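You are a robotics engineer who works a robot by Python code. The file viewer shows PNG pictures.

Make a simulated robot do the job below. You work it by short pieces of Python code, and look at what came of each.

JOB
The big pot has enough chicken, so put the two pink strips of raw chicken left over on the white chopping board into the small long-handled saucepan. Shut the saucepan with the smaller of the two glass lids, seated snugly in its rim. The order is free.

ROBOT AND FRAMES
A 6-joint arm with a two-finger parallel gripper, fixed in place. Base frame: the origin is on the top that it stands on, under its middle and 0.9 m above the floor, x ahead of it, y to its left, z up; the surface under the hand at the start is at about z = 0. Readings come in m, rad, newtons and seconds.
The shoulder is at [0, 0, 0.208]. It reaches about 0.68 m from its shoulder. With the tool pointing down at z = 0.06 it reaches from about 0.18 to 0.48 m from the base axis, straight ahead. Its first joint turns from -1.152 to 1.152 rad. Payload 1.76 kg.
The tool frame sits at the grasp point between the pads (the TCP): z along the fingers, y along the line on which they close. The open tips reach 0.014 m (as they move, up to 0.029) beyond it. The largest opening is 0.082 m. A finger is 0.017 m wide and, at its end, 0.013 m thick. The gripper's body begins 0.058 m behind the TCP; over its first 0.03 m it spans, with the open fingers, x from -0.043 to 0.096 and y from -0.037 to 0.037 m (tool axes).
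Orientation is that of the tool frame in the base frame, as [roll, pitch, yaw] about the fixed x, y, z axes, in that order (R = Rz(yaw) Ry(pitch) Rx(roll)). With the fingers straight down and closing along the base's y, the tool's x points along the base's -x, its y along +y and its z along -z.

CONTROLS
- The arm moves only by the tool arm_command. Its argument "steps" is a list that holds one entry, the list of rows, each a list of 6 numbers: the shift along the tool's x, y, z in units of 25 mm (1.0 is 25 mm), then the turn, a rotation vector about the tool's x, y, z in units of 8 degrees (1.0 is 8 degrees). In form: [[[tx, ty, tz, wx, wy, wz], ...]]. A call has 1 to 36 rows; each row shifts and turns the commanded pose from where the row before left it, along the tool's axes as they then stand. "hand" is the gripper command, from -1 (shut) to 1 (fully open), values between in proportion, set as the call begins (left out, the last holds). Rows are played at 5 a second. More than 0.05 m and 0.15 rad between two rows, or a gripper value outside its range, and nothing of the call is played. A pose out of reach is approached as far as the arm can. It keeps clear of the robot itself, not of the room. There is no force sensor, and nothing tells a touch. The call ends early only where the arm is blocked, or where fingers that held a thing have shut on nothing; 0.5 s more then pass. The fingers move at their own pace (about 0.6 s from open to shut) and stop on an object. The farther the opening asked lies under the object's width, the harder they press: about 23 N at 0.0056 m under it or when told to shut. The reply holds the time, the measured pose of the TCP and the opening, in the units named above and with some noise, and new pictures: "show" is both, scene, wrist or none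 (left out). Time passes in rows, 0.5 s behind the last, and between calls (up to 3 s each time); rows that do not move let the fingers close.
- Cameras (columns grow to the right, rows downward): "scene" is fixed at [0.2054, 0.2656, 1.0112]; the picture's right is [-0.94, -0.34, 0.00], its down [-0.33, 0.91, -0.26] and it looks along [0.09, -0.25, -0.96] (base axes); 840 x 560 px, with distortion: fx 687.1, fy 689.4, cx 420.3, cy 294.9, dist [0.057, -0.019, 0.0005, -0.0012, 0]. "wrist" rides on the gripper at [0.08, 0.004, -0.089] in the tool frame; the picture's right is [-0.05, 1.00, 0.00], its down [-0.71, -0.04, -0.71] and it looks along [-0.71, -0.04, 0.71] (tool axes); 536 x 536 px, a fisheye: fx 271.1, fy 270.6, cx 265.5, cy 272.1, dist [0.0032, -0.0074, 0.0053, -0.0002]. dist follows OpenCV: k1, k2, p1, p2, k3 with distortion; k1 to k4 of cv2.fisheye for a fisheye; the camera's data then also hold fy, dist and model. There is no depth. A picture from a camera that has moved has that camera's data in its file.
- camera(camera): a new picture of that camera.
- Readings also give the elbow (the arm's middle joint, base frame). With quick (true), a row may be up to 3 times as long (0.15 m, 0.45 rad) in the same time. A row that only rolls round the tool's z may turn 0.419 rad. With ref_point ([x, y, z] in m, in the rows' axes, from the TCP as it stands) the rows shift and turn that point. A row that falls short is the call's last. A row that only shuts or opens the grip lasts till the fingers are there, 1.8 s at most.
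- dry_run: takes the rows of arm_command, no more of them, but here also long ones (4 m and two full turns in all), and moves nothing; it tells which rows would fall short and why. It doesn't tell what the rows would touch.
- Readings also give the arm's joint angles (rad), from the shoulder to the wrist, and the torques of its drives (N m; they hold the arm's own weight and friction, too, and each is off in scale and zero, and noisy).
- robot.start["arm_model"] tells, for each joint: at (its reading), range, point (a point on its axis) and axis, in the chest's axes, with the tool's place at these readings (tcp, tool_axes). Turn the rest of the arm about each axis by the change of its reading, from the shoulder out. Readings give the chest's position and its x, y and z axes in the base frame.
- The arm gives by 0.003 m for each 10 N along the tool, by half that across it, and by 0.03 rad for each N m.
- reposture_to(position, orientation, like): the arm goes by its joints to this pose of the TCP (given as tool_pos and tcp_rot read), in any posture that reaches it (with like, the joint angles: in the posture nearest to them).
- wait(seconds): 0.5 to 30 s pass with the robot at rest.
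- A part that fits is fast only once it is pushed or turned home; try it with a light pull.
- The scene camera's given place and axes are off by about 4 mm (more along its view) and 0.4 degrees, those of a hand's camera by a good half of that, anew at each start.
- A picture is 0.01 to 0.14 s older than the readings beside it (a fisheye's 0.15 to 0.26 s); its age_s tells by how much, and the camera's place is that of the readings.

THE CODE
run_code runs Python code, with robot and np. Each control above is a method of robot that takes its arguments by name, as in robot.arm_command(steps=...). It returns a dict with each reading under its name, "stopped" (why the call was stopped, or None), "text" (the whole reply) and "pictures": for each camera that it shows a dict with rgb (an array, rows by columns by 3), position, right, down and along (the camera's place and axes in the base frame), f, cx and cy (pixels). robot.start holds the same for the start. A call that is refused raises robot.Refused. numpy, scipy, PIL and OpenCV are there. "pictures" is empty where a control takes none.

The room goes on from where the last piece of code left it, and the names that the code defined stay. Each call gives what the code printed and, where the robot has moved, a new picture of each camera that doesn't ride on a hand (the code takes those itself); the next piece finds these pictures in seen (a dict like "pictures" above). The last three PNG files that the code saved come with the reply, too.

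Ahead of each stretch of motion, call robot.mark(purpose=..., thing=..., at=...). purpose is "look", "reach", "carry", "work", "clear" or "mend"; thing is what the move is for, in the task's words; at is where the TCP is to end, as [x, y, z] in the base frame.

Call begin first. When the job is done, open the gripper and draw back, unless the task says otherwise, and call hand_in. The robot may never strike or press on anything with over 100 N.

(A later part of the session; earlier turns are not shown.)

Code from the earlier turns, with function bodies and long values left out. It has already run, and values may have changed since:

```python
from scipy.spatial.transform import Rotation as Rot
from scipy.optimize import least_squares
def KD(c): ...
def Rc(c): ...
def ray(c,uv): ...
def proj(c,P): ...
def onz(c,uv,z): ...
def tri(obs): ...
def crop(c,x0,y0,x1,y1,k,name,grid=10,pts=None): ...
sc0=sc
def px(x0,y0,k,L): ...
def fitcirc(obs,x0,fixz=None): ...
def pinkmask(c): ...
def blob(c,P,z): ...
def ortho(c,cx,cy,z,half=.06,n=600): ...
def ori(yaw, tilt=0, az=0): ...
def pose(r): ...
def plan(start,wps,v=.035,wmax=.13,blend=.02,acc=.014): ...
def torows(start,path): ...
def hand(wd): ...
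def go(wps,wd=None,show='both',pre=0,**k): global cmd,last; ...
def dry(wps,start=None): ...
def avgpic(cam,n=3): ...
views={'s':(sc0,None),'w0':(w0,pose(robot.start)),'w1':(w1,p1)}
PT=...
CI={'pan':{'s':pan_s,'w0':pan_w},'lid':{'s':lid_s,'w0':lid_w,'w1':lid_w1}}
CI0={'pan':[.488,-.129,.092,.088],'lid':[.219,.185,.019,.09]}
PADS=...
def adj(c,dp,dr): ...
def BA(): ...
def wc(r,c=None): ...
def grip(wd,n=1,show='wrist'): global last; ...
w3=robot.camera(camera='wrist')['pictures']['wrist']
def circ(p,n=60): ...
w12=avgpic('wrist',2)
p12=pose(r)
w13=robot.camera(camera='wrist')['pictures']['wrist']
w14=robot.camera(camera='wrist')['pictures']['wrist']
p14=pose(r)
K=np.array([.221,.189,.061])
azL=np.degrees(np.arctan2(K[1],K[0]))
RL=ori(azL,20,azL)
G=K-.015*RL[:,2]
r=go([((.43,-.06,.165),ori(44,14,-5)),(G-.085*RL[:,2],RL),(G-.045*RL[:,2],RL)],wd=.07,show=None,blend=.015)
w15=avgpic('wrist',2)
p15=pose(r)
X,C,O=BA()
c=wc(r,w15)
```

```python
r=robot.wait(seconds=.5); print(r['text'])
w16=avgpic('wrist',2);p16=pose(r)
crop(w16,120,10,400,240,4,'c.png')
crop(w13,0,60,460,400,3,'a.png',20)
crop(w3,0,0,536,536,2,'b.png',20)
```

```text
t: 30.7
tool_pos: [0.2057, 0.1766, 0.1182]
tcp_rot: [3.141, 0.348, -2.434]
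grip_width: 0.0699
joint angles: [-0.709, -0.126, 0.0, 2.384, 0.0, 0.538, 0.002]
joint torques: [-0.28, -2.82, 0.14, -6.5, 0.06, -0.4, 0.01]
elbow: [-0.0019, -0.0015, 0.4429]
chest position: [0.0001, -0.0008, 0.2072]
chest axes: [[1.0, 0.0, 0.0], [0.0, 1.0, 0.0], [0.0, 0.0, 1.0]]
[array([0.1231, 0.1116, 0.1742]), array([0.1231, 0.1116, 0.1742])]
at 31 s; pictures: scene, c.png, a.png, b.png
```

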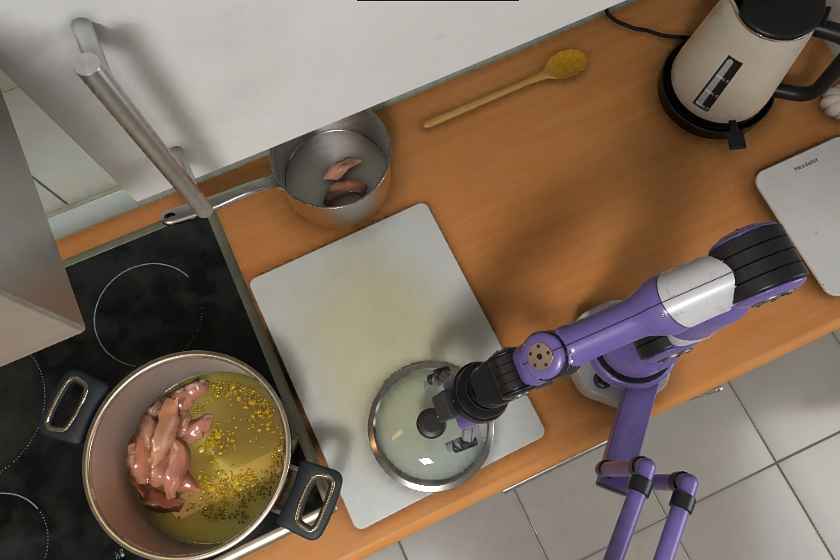

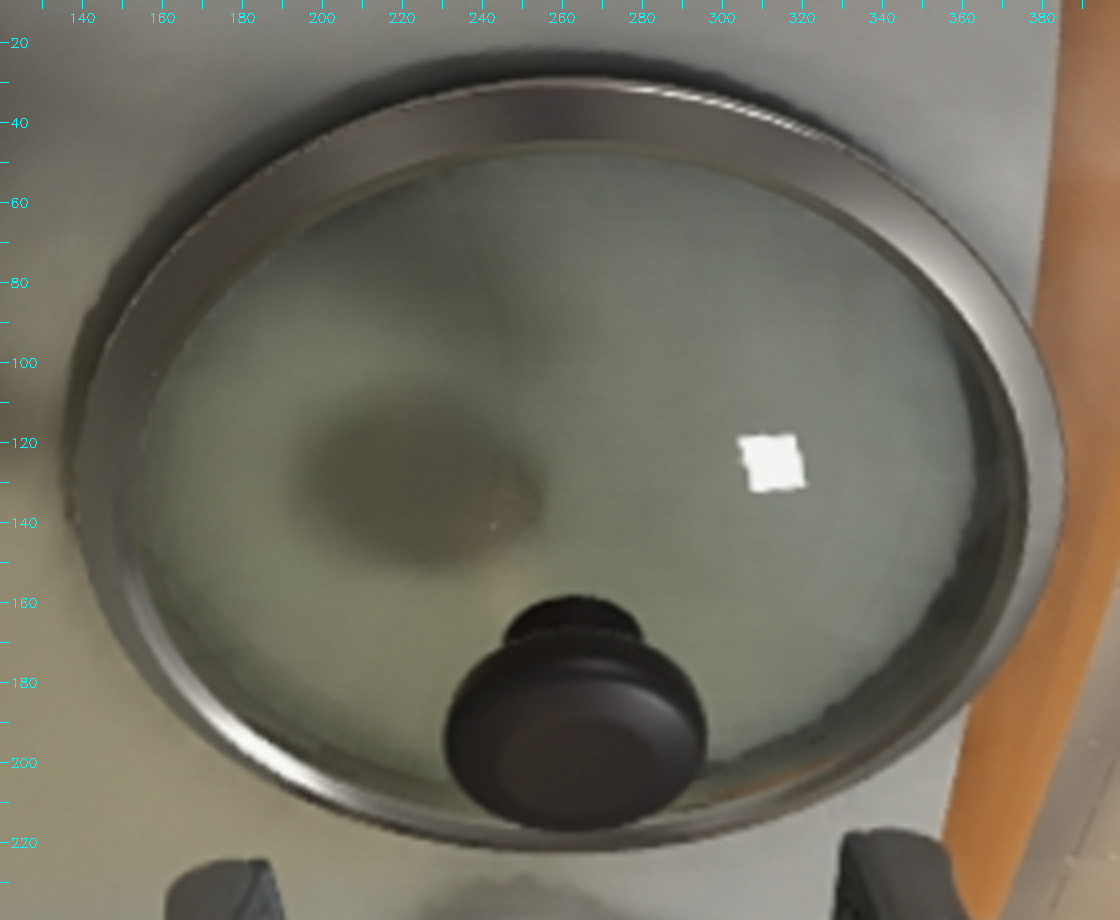

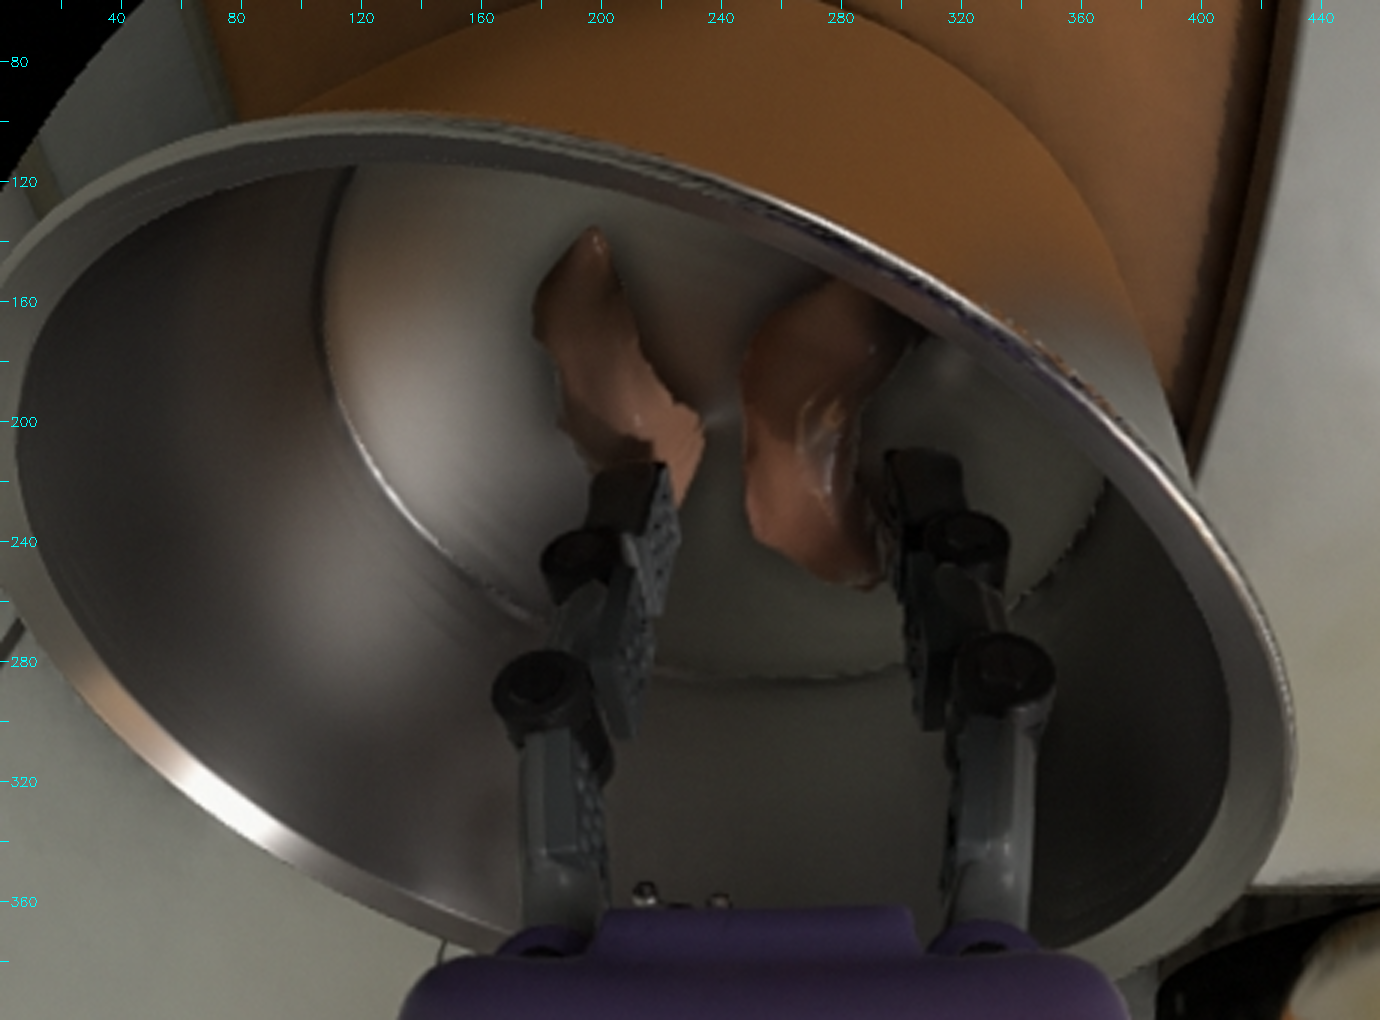

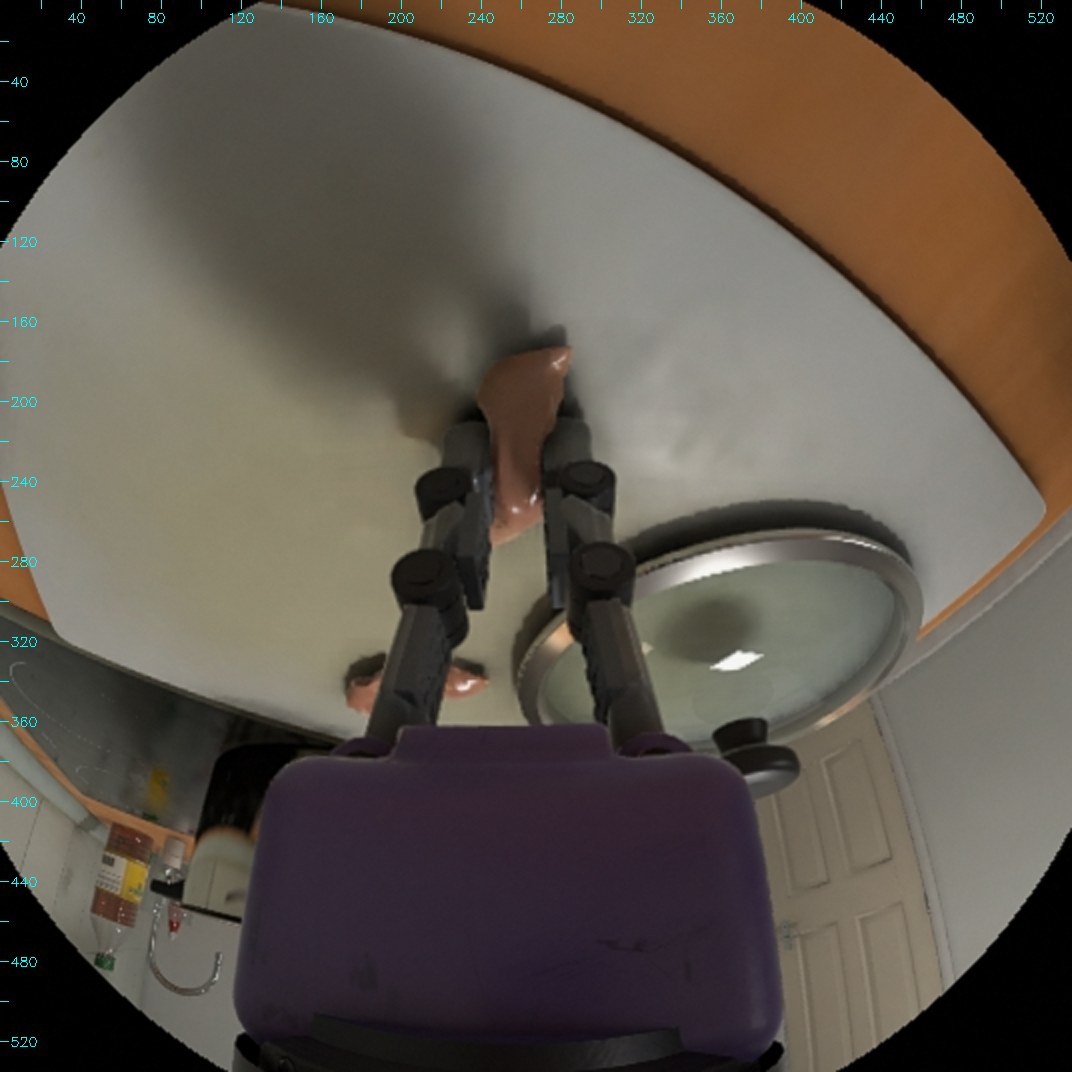

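```python
def BA(sp=.002,sr=.005):
    wn=[k for k in views if k!='s']; pn=list(PT); cn=list(CI)
    x0=np.r_[np.zeros(12+6*len(wn)),np.concatenate([tri([(views[v][0],uv) for v,uv in PT[k].items()])[0] for k in pn]),np.concatenate([CI0[k] for k in cn]),np.tile([.0085,.01],len(PADS))]
    def cams(x):
        C={'s':adj(sc0,x[:3],x[3:6])}
        for i,k in enumerate(wn):
            R=views[k][1][1]; e=x[12+6*i:18+6*i]; C[k]=adj(views[k][0],R@x[6:9]+e[:3],R@x[9:12]+e[3:])
        return C
    def res(x):
        C=cams(x); o=[x[:3]/.004,x[3:6]/.005,x[6:9]/.002,x[9:12]/.003]; j=12
        for k in wn: o+=[x[j:j+3]/sp,x[j+3:j+6]/sr]; j+=6
        for k in pn:
            for v,uv in PT[k].items(): o.append((proj(C[v],x[j:j+3])-uv)/.7)
            j+=3
        for k in cn:
            p=x[j:j+4]; j+=4
            for v,uv in CI[k].items():
                W=onz(C[v],uv,p[2]); a=np.arctan2(W[:,1]-p[1],W[:,0]-p[0])
                f=lambda a:proj(C[v],np.c_[p[0]+p[3]*np.cos(a),p[1]+p[3]*np.sin(a),np.full(len(a),p[2])])
                q=f(a); t=f(a+.01)-q; t/=np.linalg.norm(t,axis=1)[:,None]
                sg=np.hypot(.7,.0004*C[v]['f']/np.linalg.norm(W-C[v]['position'],axis=1))
                o.append(((uv-q)[:,0]*t[:,1]-(uv-q)[:,1]*t[:,0])/sg)
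        o.append([(x[j+1]-.013)/.001])
        for v,wd,L in PADS:
            hx,z=x[j:j+2]; j+=2; p,R=views[v][1]
            c=adj(views[v][0],R@x[6:9],R@x[9:12])
            Q=np.array([(hx,-wd/2,z),(-hx,-wd/2,z),(hx,wd/2,z),(-hx,wd/2,z)])@R.T+p
            o.append((proj(c,Q)-L).ravel()/1.0)
        return np.concatenate(o)
    s=least_squares(res,x0,loss='soft_l1',f_scale=1.5,x_scale=.001); x=s.x
    sd=np.sqrt(np.diag(np.linalg.inv(s.jac.T@s.jac)))
    print('rms',np.std(s.fun),'scene',x[:6],'wrist',x[6:12]); j=12+6*len(wn); out={}
    for k in pn: print(k,x[j:j+3],sd[j:j+3]); out[k]=x[j:j+3]; j+=3
    for k in cn: print(k,x[j:j+4],sd[j:j+4]); out[k]=x[j:j+4]; j+=4
    print('pads',x[j:])
    for i,k in enumerate(wn): print(k,x[12+6*i:18+6*i])
    return x,cams(x),out
del views['w15']; views['w16']=(w16,p16)
for D in list(PT.values())+list(CI.values()): D.pop('w15',None)
CI['lid']['w16']=px(120,10,4,[(74,470),(105,335),(200,208),(370,112),(570,76),(770,108),(930,205),(1035,340),(1066,480),(1030,625),(920,745),(750,830),(570,853),(380,828),(210,738),(105,605)])
CI['kn']['w16']=px(120,10,4,[(443,738),(451,705),(451,772),(707,735),(700,703),(700,768)])
PT['knob']['w16']=tuple(px(120,10,4,[(577,766)])[0])
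CI['pan']['w12']=px(0,60,3,[(5,255),(100,180),(240,122),(400,109),(600,137),(800,208),(980,308),(1140,432),(1255,580),(1297,730),(1268,860),(1170,953),(450,940),(270,848),(120,740),(35,636)])
X,C,O=BA()
def local(v,P):
    # point as the readings of view v would place it
    c=C[v]; R=views[v][1][1]; c0=adj(views[v][0],R@X[6:9],R@X[9:12])
    return c0['position']+np.linalg.inv(Rc(c0))@Rc(c)@(np.array(P[:3])-c['position'])
print('knob in w16',local('w16',O['kn']),local('w16',O['knob']),local('w16',O['lid']))
for v in ('w5','w7','w12','w14'): print('pan in',v,local(v,O['pan']))
crop(w3,330,330,430,420,8,'a.png')
```

```text
rms 0.7365794735912733 scene [ 0.0011  0.0017 -0.0017  0.0036 -0.0021  0.0032] wrist [-0.0012  0.0032  0.0002  0.0011 -0.0012  0.0001]
A1 [0.2514 0.0326 0.0109] [0.0011 0.0012 0.0029]
A2 [0.2892 0.0856 0.0106] [0.0011 0.0013 0.0024]
B1 [0.3924 0.1663 0.0114] [0.0014 0.0013 0.0021]
B2 [0.3172 0.1573 0.0149] [0.0011 0.0012 0.0021]
knob [0.222  0.1911 0.066 ] [0.0011 0.0014 0.0018]
bc1 [ 0.3477 -0.1271  0.0078] [0.0011 0.0011 0.0025]
bc2 [0.5517 0.0821 0.0088] [0.0019 0.0013 0.0023]
bc3 [0.2685 0.3535 0.009 ] [0.0016 0.002  0.0031]
bc4 [0.067  0.1447 0.0066] [0.0016 0.0016 0.0024]
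cap [1.1857 0.577  0.2596] [0.0192 0.0115 0.0034]
pb [ 0.4927 -0.1231  0.002 ] [0.0014 0.0012 0.0026]
hole [0.6663 0.0487 0.0967] [0.002  0.0015 0.0021]
pan [ 0.4922 -0.1231  0.0916  0.0888] [0.0012 0.0009 0.0015 0.0004]
lid [0.2218 0.1904 0.0181 0.0899] [0.0011 0.0013 0.0019 0.0004]
kn [0.222  0.191  0.0615 0.0205] [0.0012 0.0014 0.002  0.0003]
pads [ 0.0079  0.0126  0.0074 -0.0076  0.0081  0.0232  0.0079  0.0031]
w0 [ 0.0011  0.001   0.0006  0.0035 -0.0001  0.0024]
w1 [ 0.0019  0.0004 -0.001  -0.0012 -0.0009  0.0013]
w5 [-0.0008 -0.0008  0.0031  0.0009 -0.0007  0.0001]
w7 [-0.0007 -0.001  -0.0012  0.0021 -0.0031  0.    ]
w8 [ 0.0002  0.0017  0.0014 -0.0028 -0.0019 -0.0009]
w14 [-0.0003  0.0004 -0.0014 -0.0012  0.0006  0.0004]
w12 [-0.0012 -0.001   0.0006  0.0022 -0.0008 -0.0004]
w16 [-0.0001 -0.0011 -0.0008 -0.0056  0.0005 -0.0006]
knob in w16 [0.2221 0.1927 0.0629] [0.2221 0.1928 0.0674] [0.222  0.1924 0.0194]
pan in w5 [ 0.4929 -0.1224  0.0883]
pan in w7 [ 0.4928 -0.1221  0.0925]
pan in w12 [ 0.4933 -0.1221  0.0908]
pan in w14 [ 0.4925 -0.1234  0.0931]
at 31 s; pictures: a.png
```

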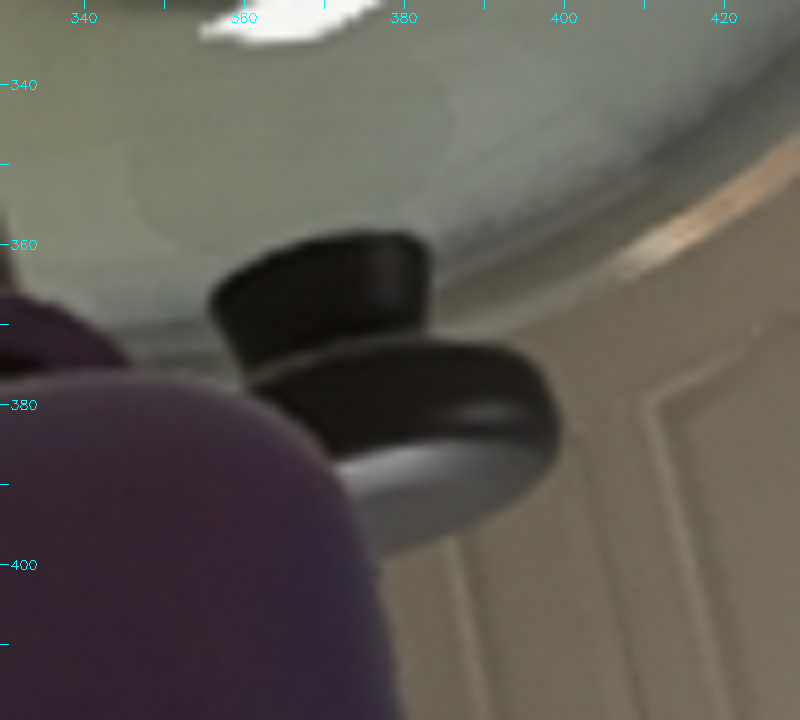

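```python
K=np.array([.2218,.1917,.060]); G=K-.0155*RL[:,2]
robot.mark(purpose='reach',thing='knob of the smaller glass lid',at=[float(x) for x in G.round(3)])
r=go([(G,RL)],show=None,acc=.01)
r=grip(0.0)
w17=avgpic('wrist',2);p17=pose(r)
crop(w17,0,0,536,536,2,'a.png',20)
crop(w17,170,150,350,310,5,'b.png')
```

```text
5 rows; t: 31.9
tool_pos: [0.2185, 0.1887, 0.0745]
tcp_rot: [3.141, 0.348, -2.434]
grip_width: 0.0699
joint angles: [-0.719, 0.089, 0.0, 2.367, 0.003, 0.339, 0.009]
joint torques: [-0.49, -3.87, 0.14, -5.27, 0.12, -0.42, 0.05]
elbow: [0.0316, 0.0308, 0.4318]
joints allow a turn about the tool's z of: [2.967, -2.967]
chest position: [0.0001, -0.0008, 0.2072]
chest axes: [[1.0, 0.0, 0.0], [0.0, 1.0, 0.0], [0.0, 0.0, 1.0]]
err [ 0.0007  0.0004 -0.0001] [-0.0003  0.0012  0.0003]
t: 33.2
tool_pos: [0.2177, 0.1888, 0.0765]
tcp_rot: [3.141, 0.348, -2.432]
grip_width: 0.0403
joint angles: [-0.719, 0.082, 0.0, 2.368, 0.003, 0.342, 0.009]
joint torques: [0.01, -2.91, 0.01, -4.76, -0.18, -0.37, -0.07]
elbow: [0.0328, 0.0326, 0.4354]
joints allow a turn about the tool's z of: [2.967, -2.967]
chest position: [0.0001, -0.0008, 0.2072]
chest axes: [[1.0, 0.0, 0.0], [0.0, 1.0, 0.0], [0.0, 0.0, 1.0]]
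[array([0.1347, 0.1227, 0.133 ]), array([0.1347, 0.1227, 0.133 ])]
at 33 s; pictures: scene, a.png, b.png
```

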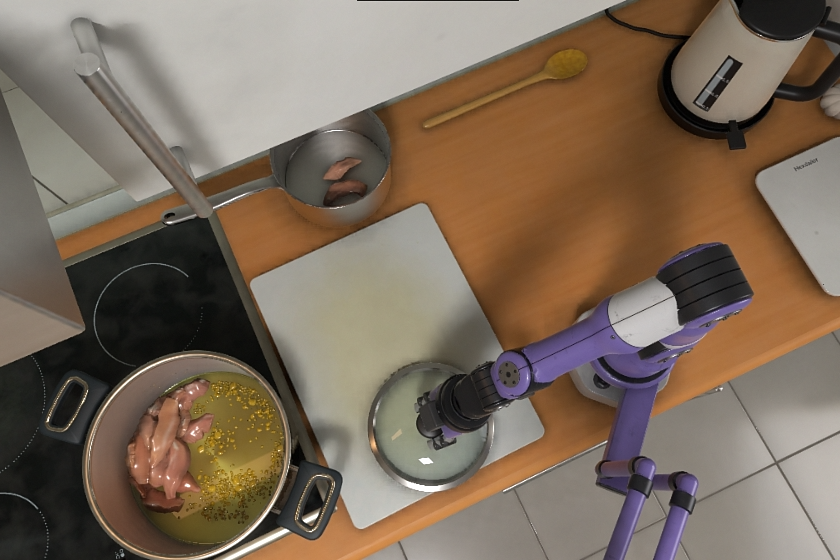

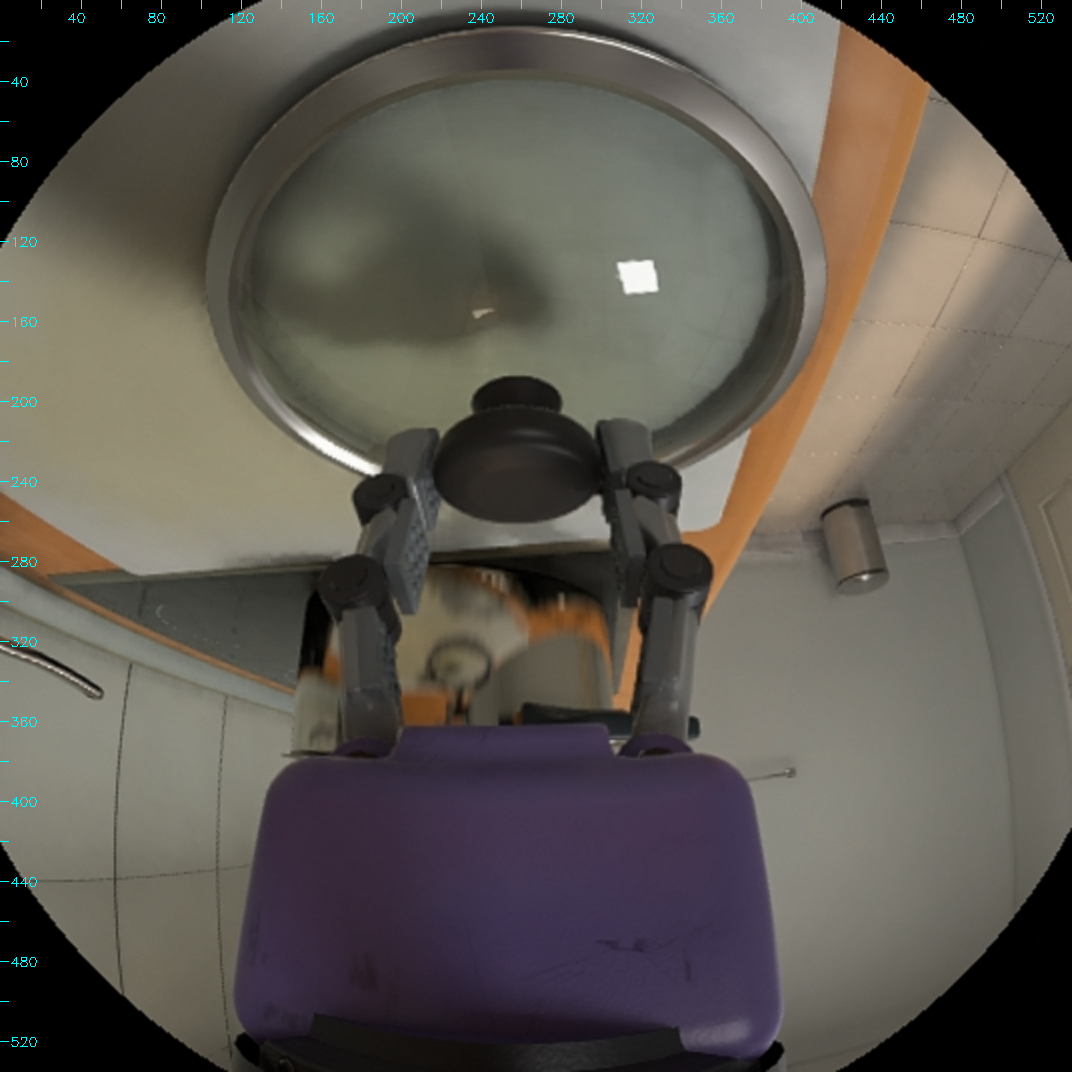

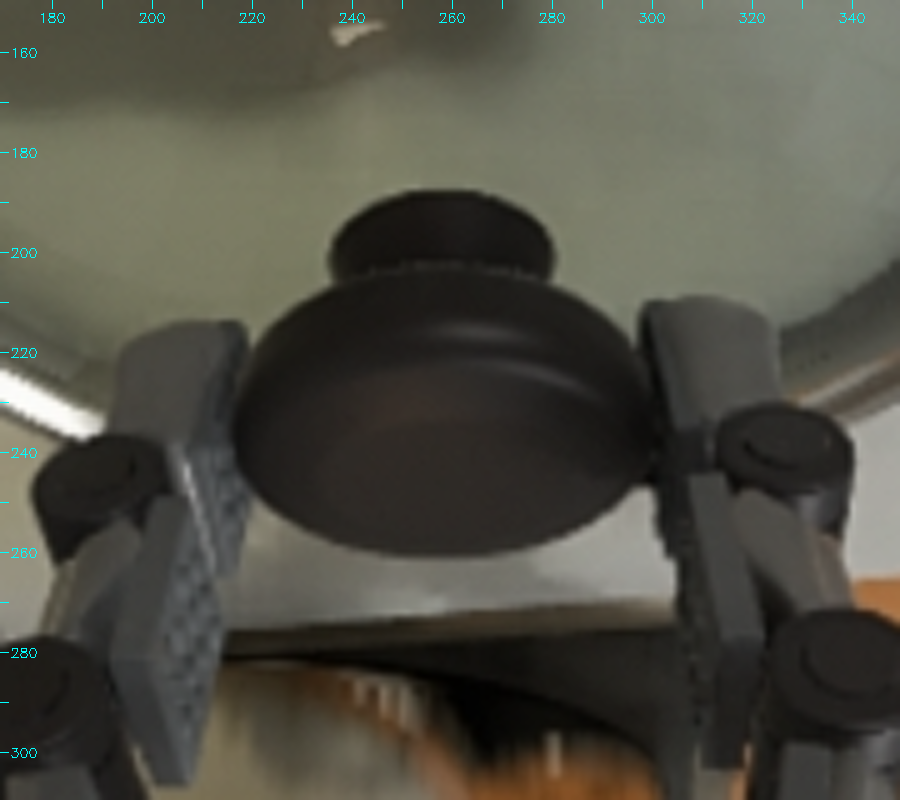

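```python
def circ3(p,rad,a):
    M=Rot.from_rotvec([p[3],p[4],0]).as_matrix()
    return p[:3]+np.c_[rad*np.cos(a),rad*np.sin(a),0*a]@M.T
def fit3(c,uv,p0,rad=.0899,extra=None):
    d=ray(c,uv)
    def res(p):
        M=Rot.from_rotvec([p[3],p[4],0]).as_matrix(); n=M[:,2]
        t=((p[:3]-c['position'])@n)/(d@n); W=(c['position']+d*t[:,None]-p[:3])@M
        a=np.arctan2(W[:,1],W[:,0]); q=proj(c,circ3(p,rad,a)); tt=proj(c,circ3(p,rad,a+.01))-q; tt/=np.linalg.norm(tt,axis=1)[:,None]
        o=(uv-q)[:,0]*tt[:,1]-(uv-q)[:,1]*tt[:,0]
        if extra is not None: o=np.r_[o,proj(c,p[:3]+n*extra[0])-extra[1]]
        return o
    s=least_squares(res,np.r_[p0,0,0],x_scale=.001); return s.x,np.std(s.fun)
lid17=px(0,0,2,[(206,280),(226,190),(285,112),(390,50),(520,27),(650,50),(750,112),(808,192),(828,275),(808,358),(755,420),(690,462),(350,477),(280,430),(225,360)])
c=wc(r,w17); f,e=fit3(c,lid17,[.222,.192,.019]); print(f,e)
print('in tool',p17[1].T@(f[:3]-p17[0]))
P,e=tri([(C['w5'],(163,104.5)),(C['w7'],(91,152))]); print('wall',P,e,(P[0]-P[1])/2**.5,'pan edge',(.4928+.1223)/2**.5+.09)
PAN=np.array([.4928,-.1223,.0915]); azP=np.degrees(np.arctan2(PAN[1],PAN[0])); RP=ori(azP,20,azP)
off=p17[1].T@(f[:3]-p17[0]); T=PAN+[0,0,.002]-RP@off; print(T)
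wps=[(G+[0,0,.06],RL),((.33,.07,.185),ori(14,20,14)),(T+[-.002,.002,.034],RP)]
dry(wps)
```

```text
[ 0.222   0.1914  0.0202 -0.0104 -0.0161] 0.7132101671192421
in tool [ 0.0146 -0.0009  0.0547]
wall [ 0.5531 -0.2182  0.0354] [array([0.2, 0.3]), array([-0.2, -0.4])] 0.5453860690596262 pan edge 0.5249413811078454
[ 0.4881 -0.1202  0.1498]
every row is in reach
at 33 s; pictures: scene
```

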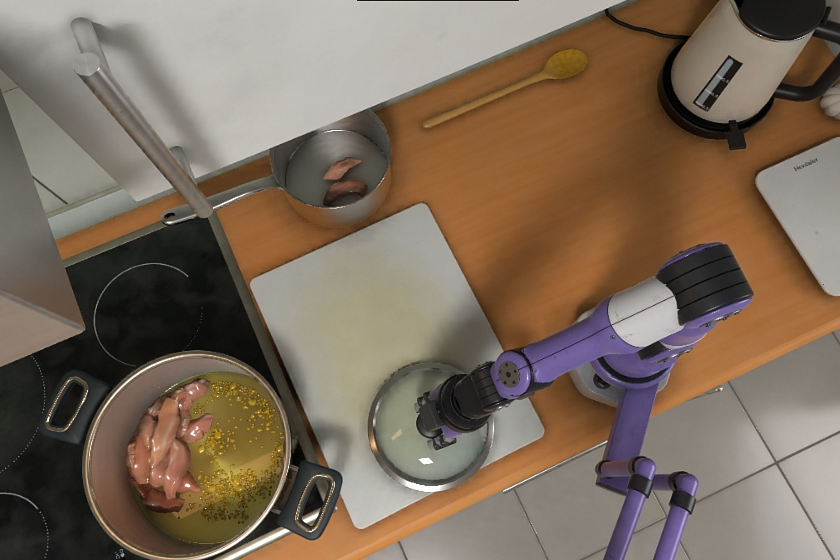

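```python
robot.mark(purpose='carry',thing='smaller glass lid, onto the small saucepan',at=[float(x) for x in T.round(3)])
r=go([(G+[.006,-.006,.035],ori(39,20,39))],show='wrist',acc=.008)
w18=r['pictures']['wrist'];p18=pose(r)
crop(w18,0,0,536,536,2,'a.png',20,pts=lid17)
```

```text
5 rows; t: 34.8
tool_pos: [0.2229, 0.182, 0.1102]
tcp_rot: [-3.141, 0.35, -2.462]
grip_width: 0.0403
joint angles: [-0.691, -0.03, 0.0, 2.321, 0.007, 0.501, 0.009]
joint torques: [-0.61, -3.55, 0.11, -7.81, 0.16, -0.56, 0.04]
elbow: [0.0166, 0.0122, 0.4391]
joints allow a turn about the tool's z of: [2.967, -2.967]
chest position: [0.0001, -0.0008, 0.2072]
chest axes: [[1.0, 0.0, 0.0], [0.0, 1.0, 0.0], [0.0, 0.0, 1.0]]
err [-0.0009 -0.0003  0.0006] [ 0.0002 -0.0011 -0.0013]
at 35 s; pictures: scene, a.png
```

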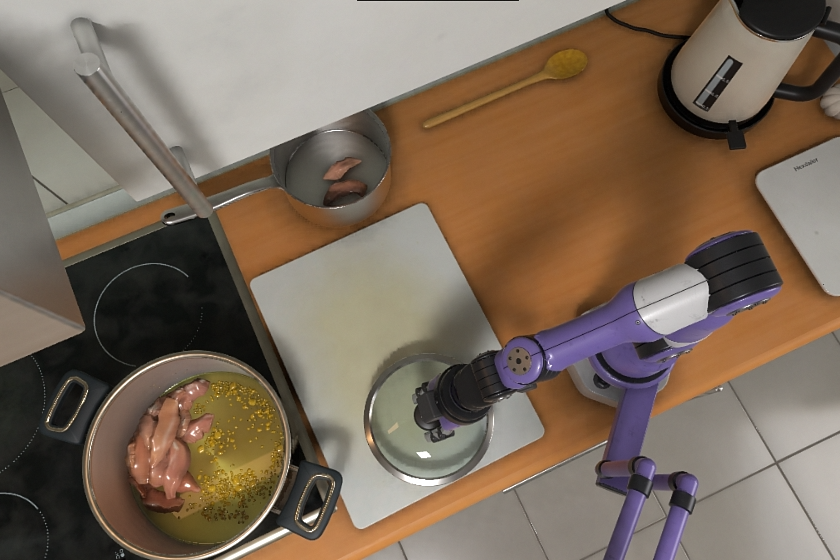

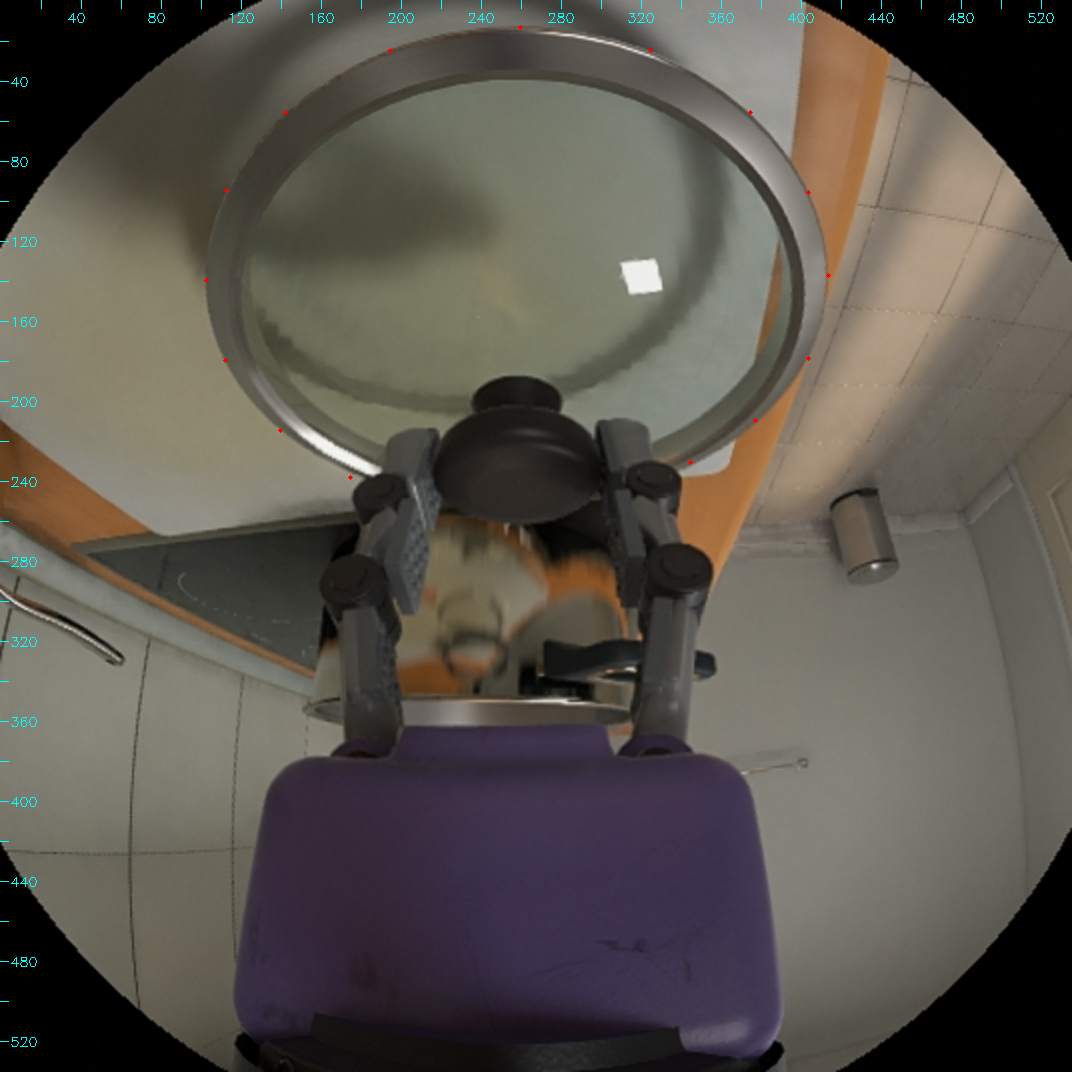

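```python
r=go([((.30,.10,.187),ori(19,20,19)),(T+[-.001,.001,.034],RP)],show=None,v=.03,wmax=.1,acc=.007,blend=.025)
w19=avgpic('wrist',2);p19=pose(r)
c=wc(r,w19)
crop(w19,80,0,440,280,3,'a.png',20,pts=np.vstack([lid17,proj(c,circ([*PAN,.0888]))]))
crop(w19,80,0,440,280,3,'b.png',20)
s19=robot.camera(camera='scene')['pictures']['scene']
crop(s19,250,80,410,240,5,'c.png',pts=proj(C['s'],circ([*(p19[0]+p19[1]@off),.0899])))
```

```text
19 rows; t: 39.2
tool_pos: [0.4878, -0.1171, 0.1848]
tcp_rot: [3.138, 0.347, 2.895]
grip_width: 0.0403
joint angles: [0.239, 0.822, 0.0, 0.766, 0.0, 1.208, 0.007]
joint torques: [-0.55, -8.01, -0.02, -9.13, 0.12, -0.56, -0.06]
elbow: [0.1801, -0.0472, 0.3467]
joints allow a turn about the tool's z of: [2.967, -2.967]
chest position: [0.0001, -0.0008, 0.2072]
chest axes: [[1.0, 0.0, 0.0], [0.0, 1.0, 0.0], [0.0, 0.0, 1.0]]
err [0.0007 0.0021 0.001 ] [ 0.0038  0.0012 -0.0021]
[array([ 0.3865, -0.0889,  0.2416]), array([ 0.3865, -0.0889,  0.2416])]
at 39 s; pictures: scene, a.png, b.png, c.png
```

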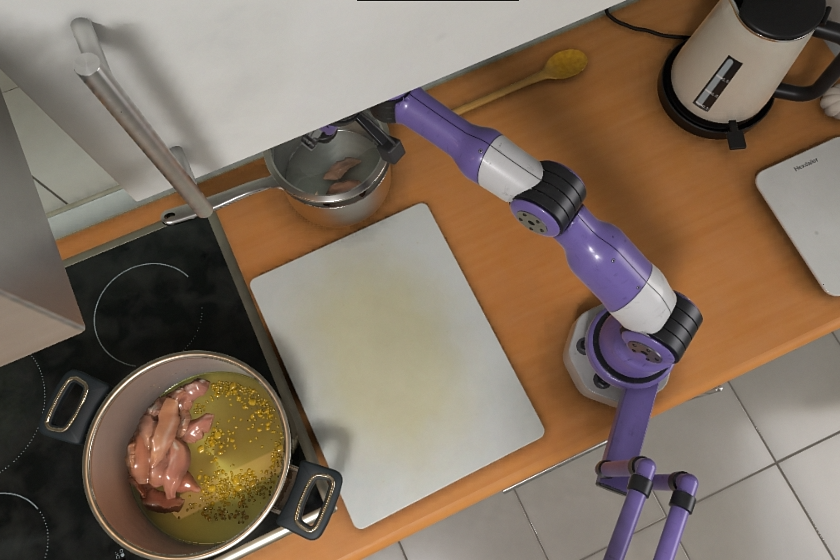

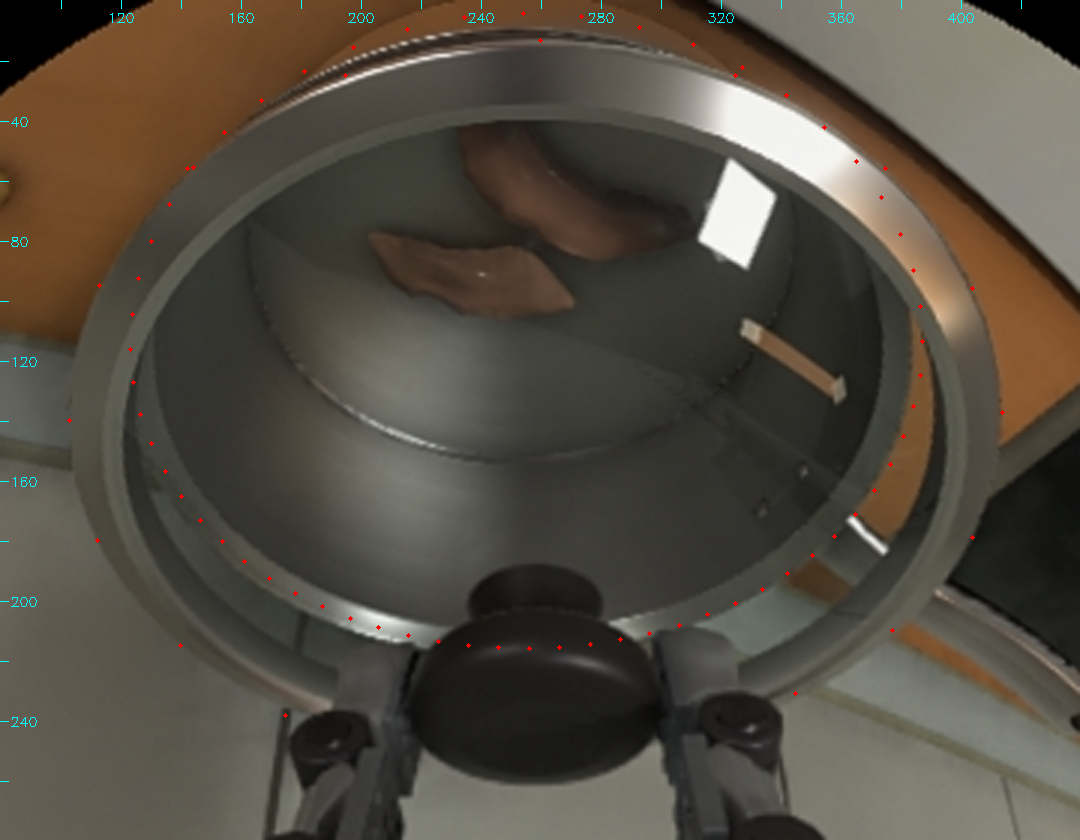

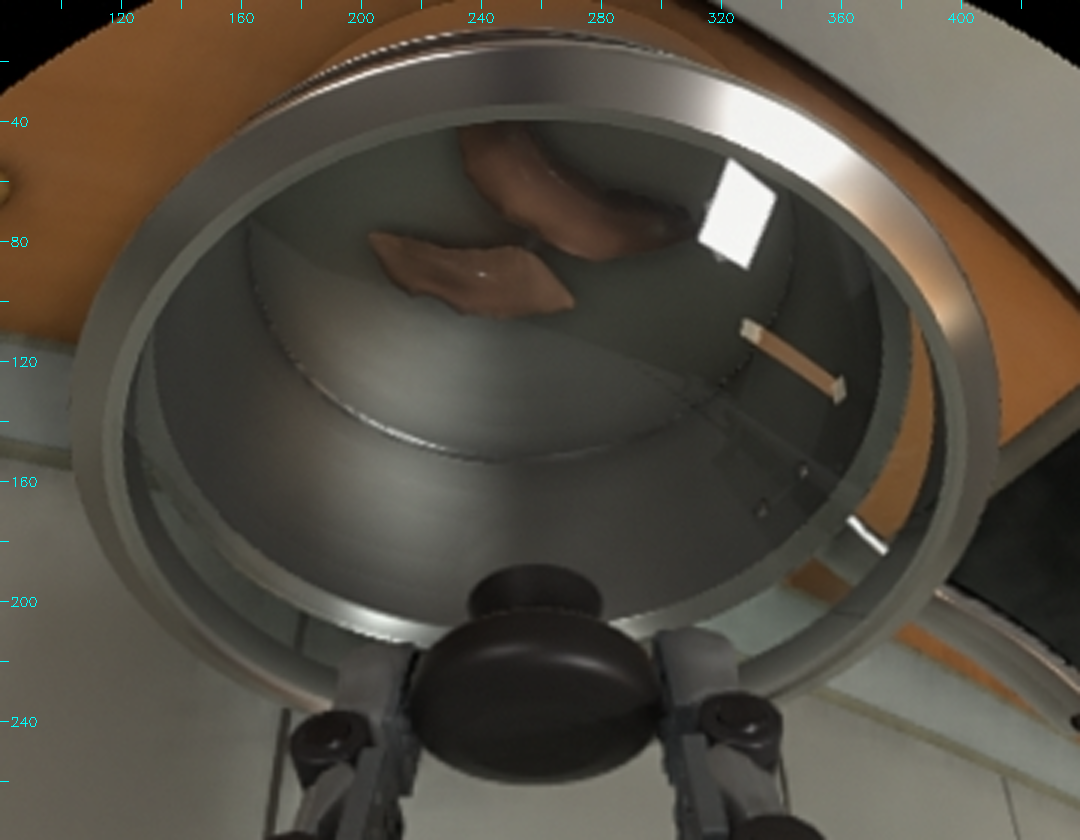

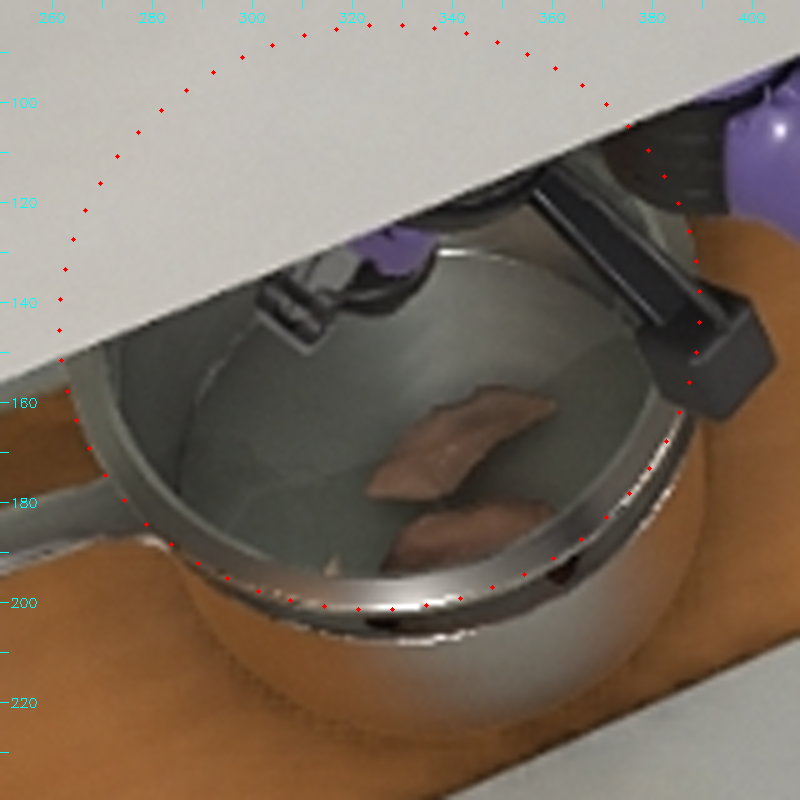

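```python
r=robot.wait(seconds=.5); print(r['text'])
w20=avgpic('wrist',3);p20=pose(r)
c=wc(r,w20)
crop(w20,80,0,440,280,3,'a.png',20,pts=np.vstack([lid17,proj(c,circ([*PAN,.0888]))]))
b=dict(w20); b['rgb']=(255*(w20['rgb']/255.)**.7).astype(np.uint8)
crop(b,90,0,430,250,4,'b.png',20)
```

```text
t: 39.7
tool_pos: [0.4878, -0.117, 0.1847]
tcp_rot: [3.14, 0.347, 2.895]
grip_width: 0.0403
joint angles: [0.237, 0.822, 0.0, 0.766, 0.0, 1.206, 0.007]
joint torques: [-0.28, -8.37, 0.07, -8.72, 0.06, -0.66, 0.0]
elbow: [0.1801, -0.0472, 0.3467]
chest position: [0.0001, -0.0008, 0.2072]
chest axes: [[1.0, 0.0, 0.0], [0.0, 1.0, 0.0], [0.0, 0.0, 1.0]]
[array([ 0.3866, -0.0888,  0.2415]), array([ 0.3866, -0.0888,  0.2415]), array([ 0.3866, -0.0888,  0.2415])]
at 40 s; pictures: scene, a.png, b.png
```

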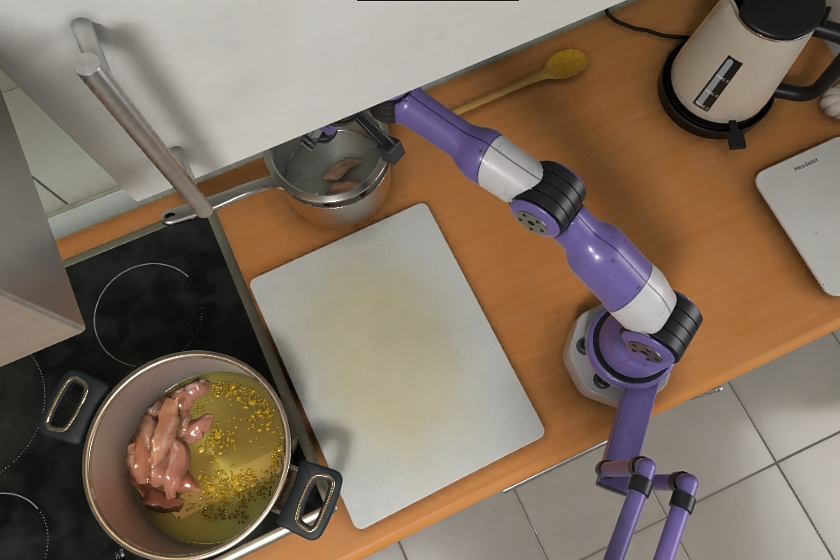

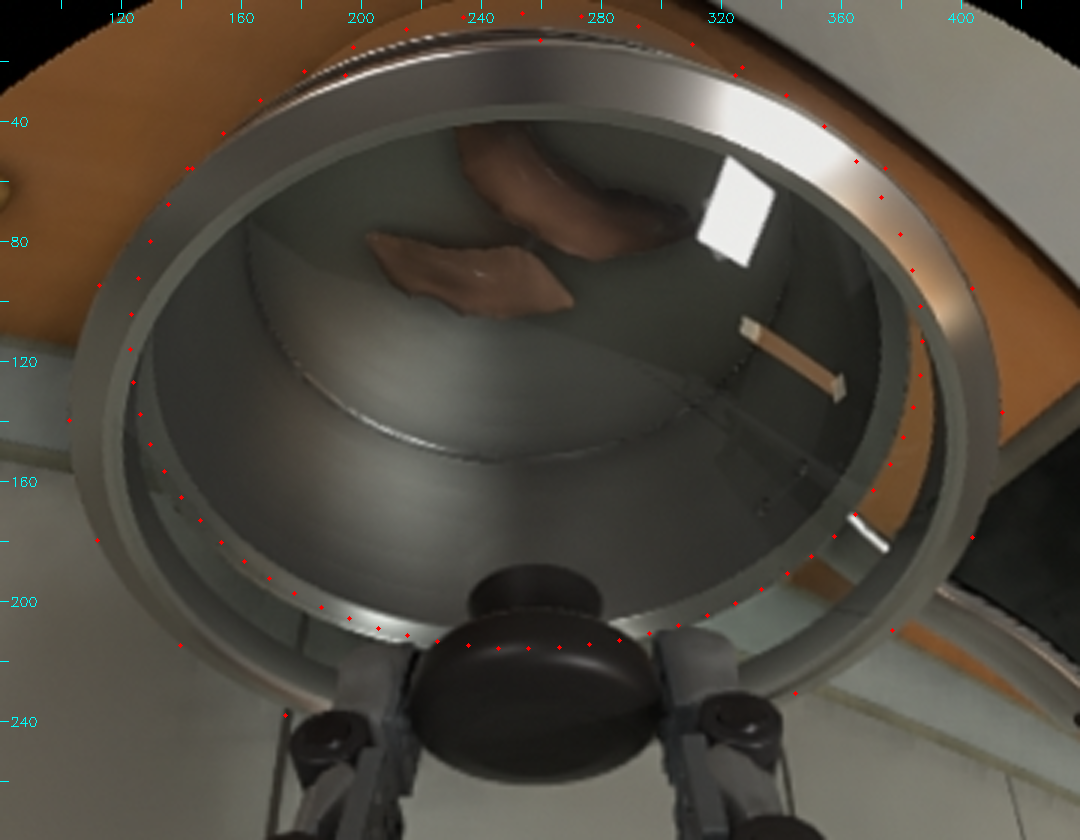

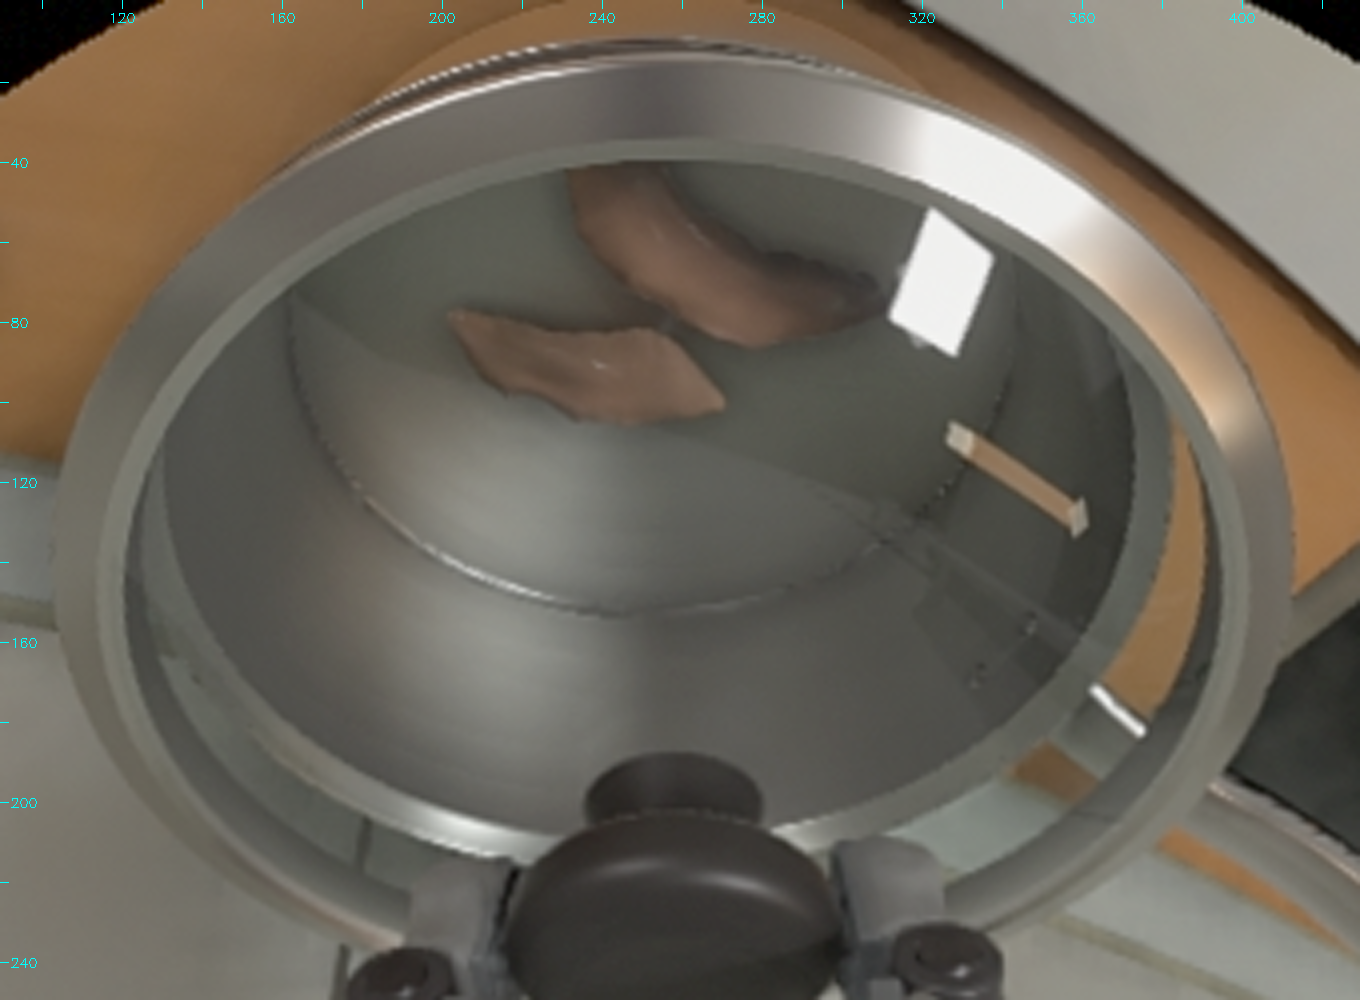

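```python
pan20=px(90,0,4,[(340,125),(420,83),(540,48),(660,36),(780,50),(1173,460),(1163,555),(1120,655),(1050,742),(960,805),(880,836),(470,855),(390,828),(300,783),(235,728),(170,640),(135,560)])
lid20=px(90,0,4,[(53,560),(62,650),(93,380),(210,228),(680,56),(940,103),(1138,226),(1253,385),(1294,550),(1275,670),(1190,808),(1030,922),(340,948),(200,853),(100,720)])
fp,e=fit3(c,pan20,PAN,rad=.0888); print('pan',fp,e)
fl,e=fit3(c,lid20,PAN+[0,0,.035]); print('lid',fl,e)
print(fitcirc([(c,pan20)],[.49,-.12,.09,.088],fixz=.088),fitcirc([(c,pan20)],[.49,-.12,.09,.088],fixz=.09))
print('delta',fp[:3]-fl[:3],'lid in tool',p20[1].T@(fl[:3]-p20[0]))
print('bottom centre',onz(c,px(90,0,4,[(670,322)])[0],fp[2]-.0896))
```

```text
pan [ 0.4947 -0.1252  0.0926 -0.0056 -0.0104] 0.39421668656347497
lid [ 0.4933 -0.1203  0.1281 -0.0014 -0.0054] 0.7324209957174304
(array([ 0.4983, -0.1267,  0.0741,  0.0919]), np.float64(0.0004751673486962447)) (array([ 0.4969, -0.1262,  0.09  ,  0.0907]), np.float64(0.00046898445467974045))
delta [ 0.0013 -0.0049 -0.0355] lid in tool [ 0.0134 -0.0019  0.0553]
bottom centre [ 0.4905 -0.1201  0.003 ]
at 40 s; pictures: none, as the robot has not moved
```

```python
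robot.mark(purpose='carry',thing='smaller glass lid, into the rim of the small saucepan',at=[.4887,-.122,.148])
r=go([((.4885,-.122,.168),RP),((.4887,-.122,.1475),RP)],show='wrist',v=.008,acc=.004,blend=.003)
w21=avgpic('wrist',2);p21=pose(r)
c=wc(r,w21)
b=dict(w21); b['rgb']=(255*(w21['rgb']/255.)**.7).astype(np.uint8)
crop(b,90,0,430,270,4,'b.png',20,pts=lid20)
s21=avgpic('scene',2)
crop(s21,250,80,410,240,5,'c.png',pts=proj(C['s'],circ(O['pan'])))
```

```text
7 rows; t: 41.2
tool_pos: [0.4892, -0.1225, 0.1523]
tcp_rot: [3.136, 0.352, 2.892]
grip_width: 0.0403
joint angles: [0.248, 0.826, 0.0, 0.888, -0.01, 1.075, 0.01]
joint torques: [-1.19, -4.61, 0.06, -3.3, -0.25, 0.05, 0.01]
elbow: [0.1813, -0.0457, 0.3446]
joints allow a turn about the tool's z of: [2.967, -2.967]
chest position: [0.0001, -0.0008, 0.2072]
chest axes: [[1.0, 0.0, 0.0001], [0.0, 1.0, 0.0], [-0.0001, 0.0, 1.0]]
err [ 0.0005 -0.0005  0.0048] [ 0.0044 -0.0041 -0.0044]
[array([ 0.3864, -0.0931,  0.208 ]), array([ 0.3864, -0.0931,  0.208 ])]
[array([0.2054, 0.2656, 1.0112]), array([0.2054, 0.2656, 1.0112])]
at 41 s; pictures: scene, b.png, c.png
```

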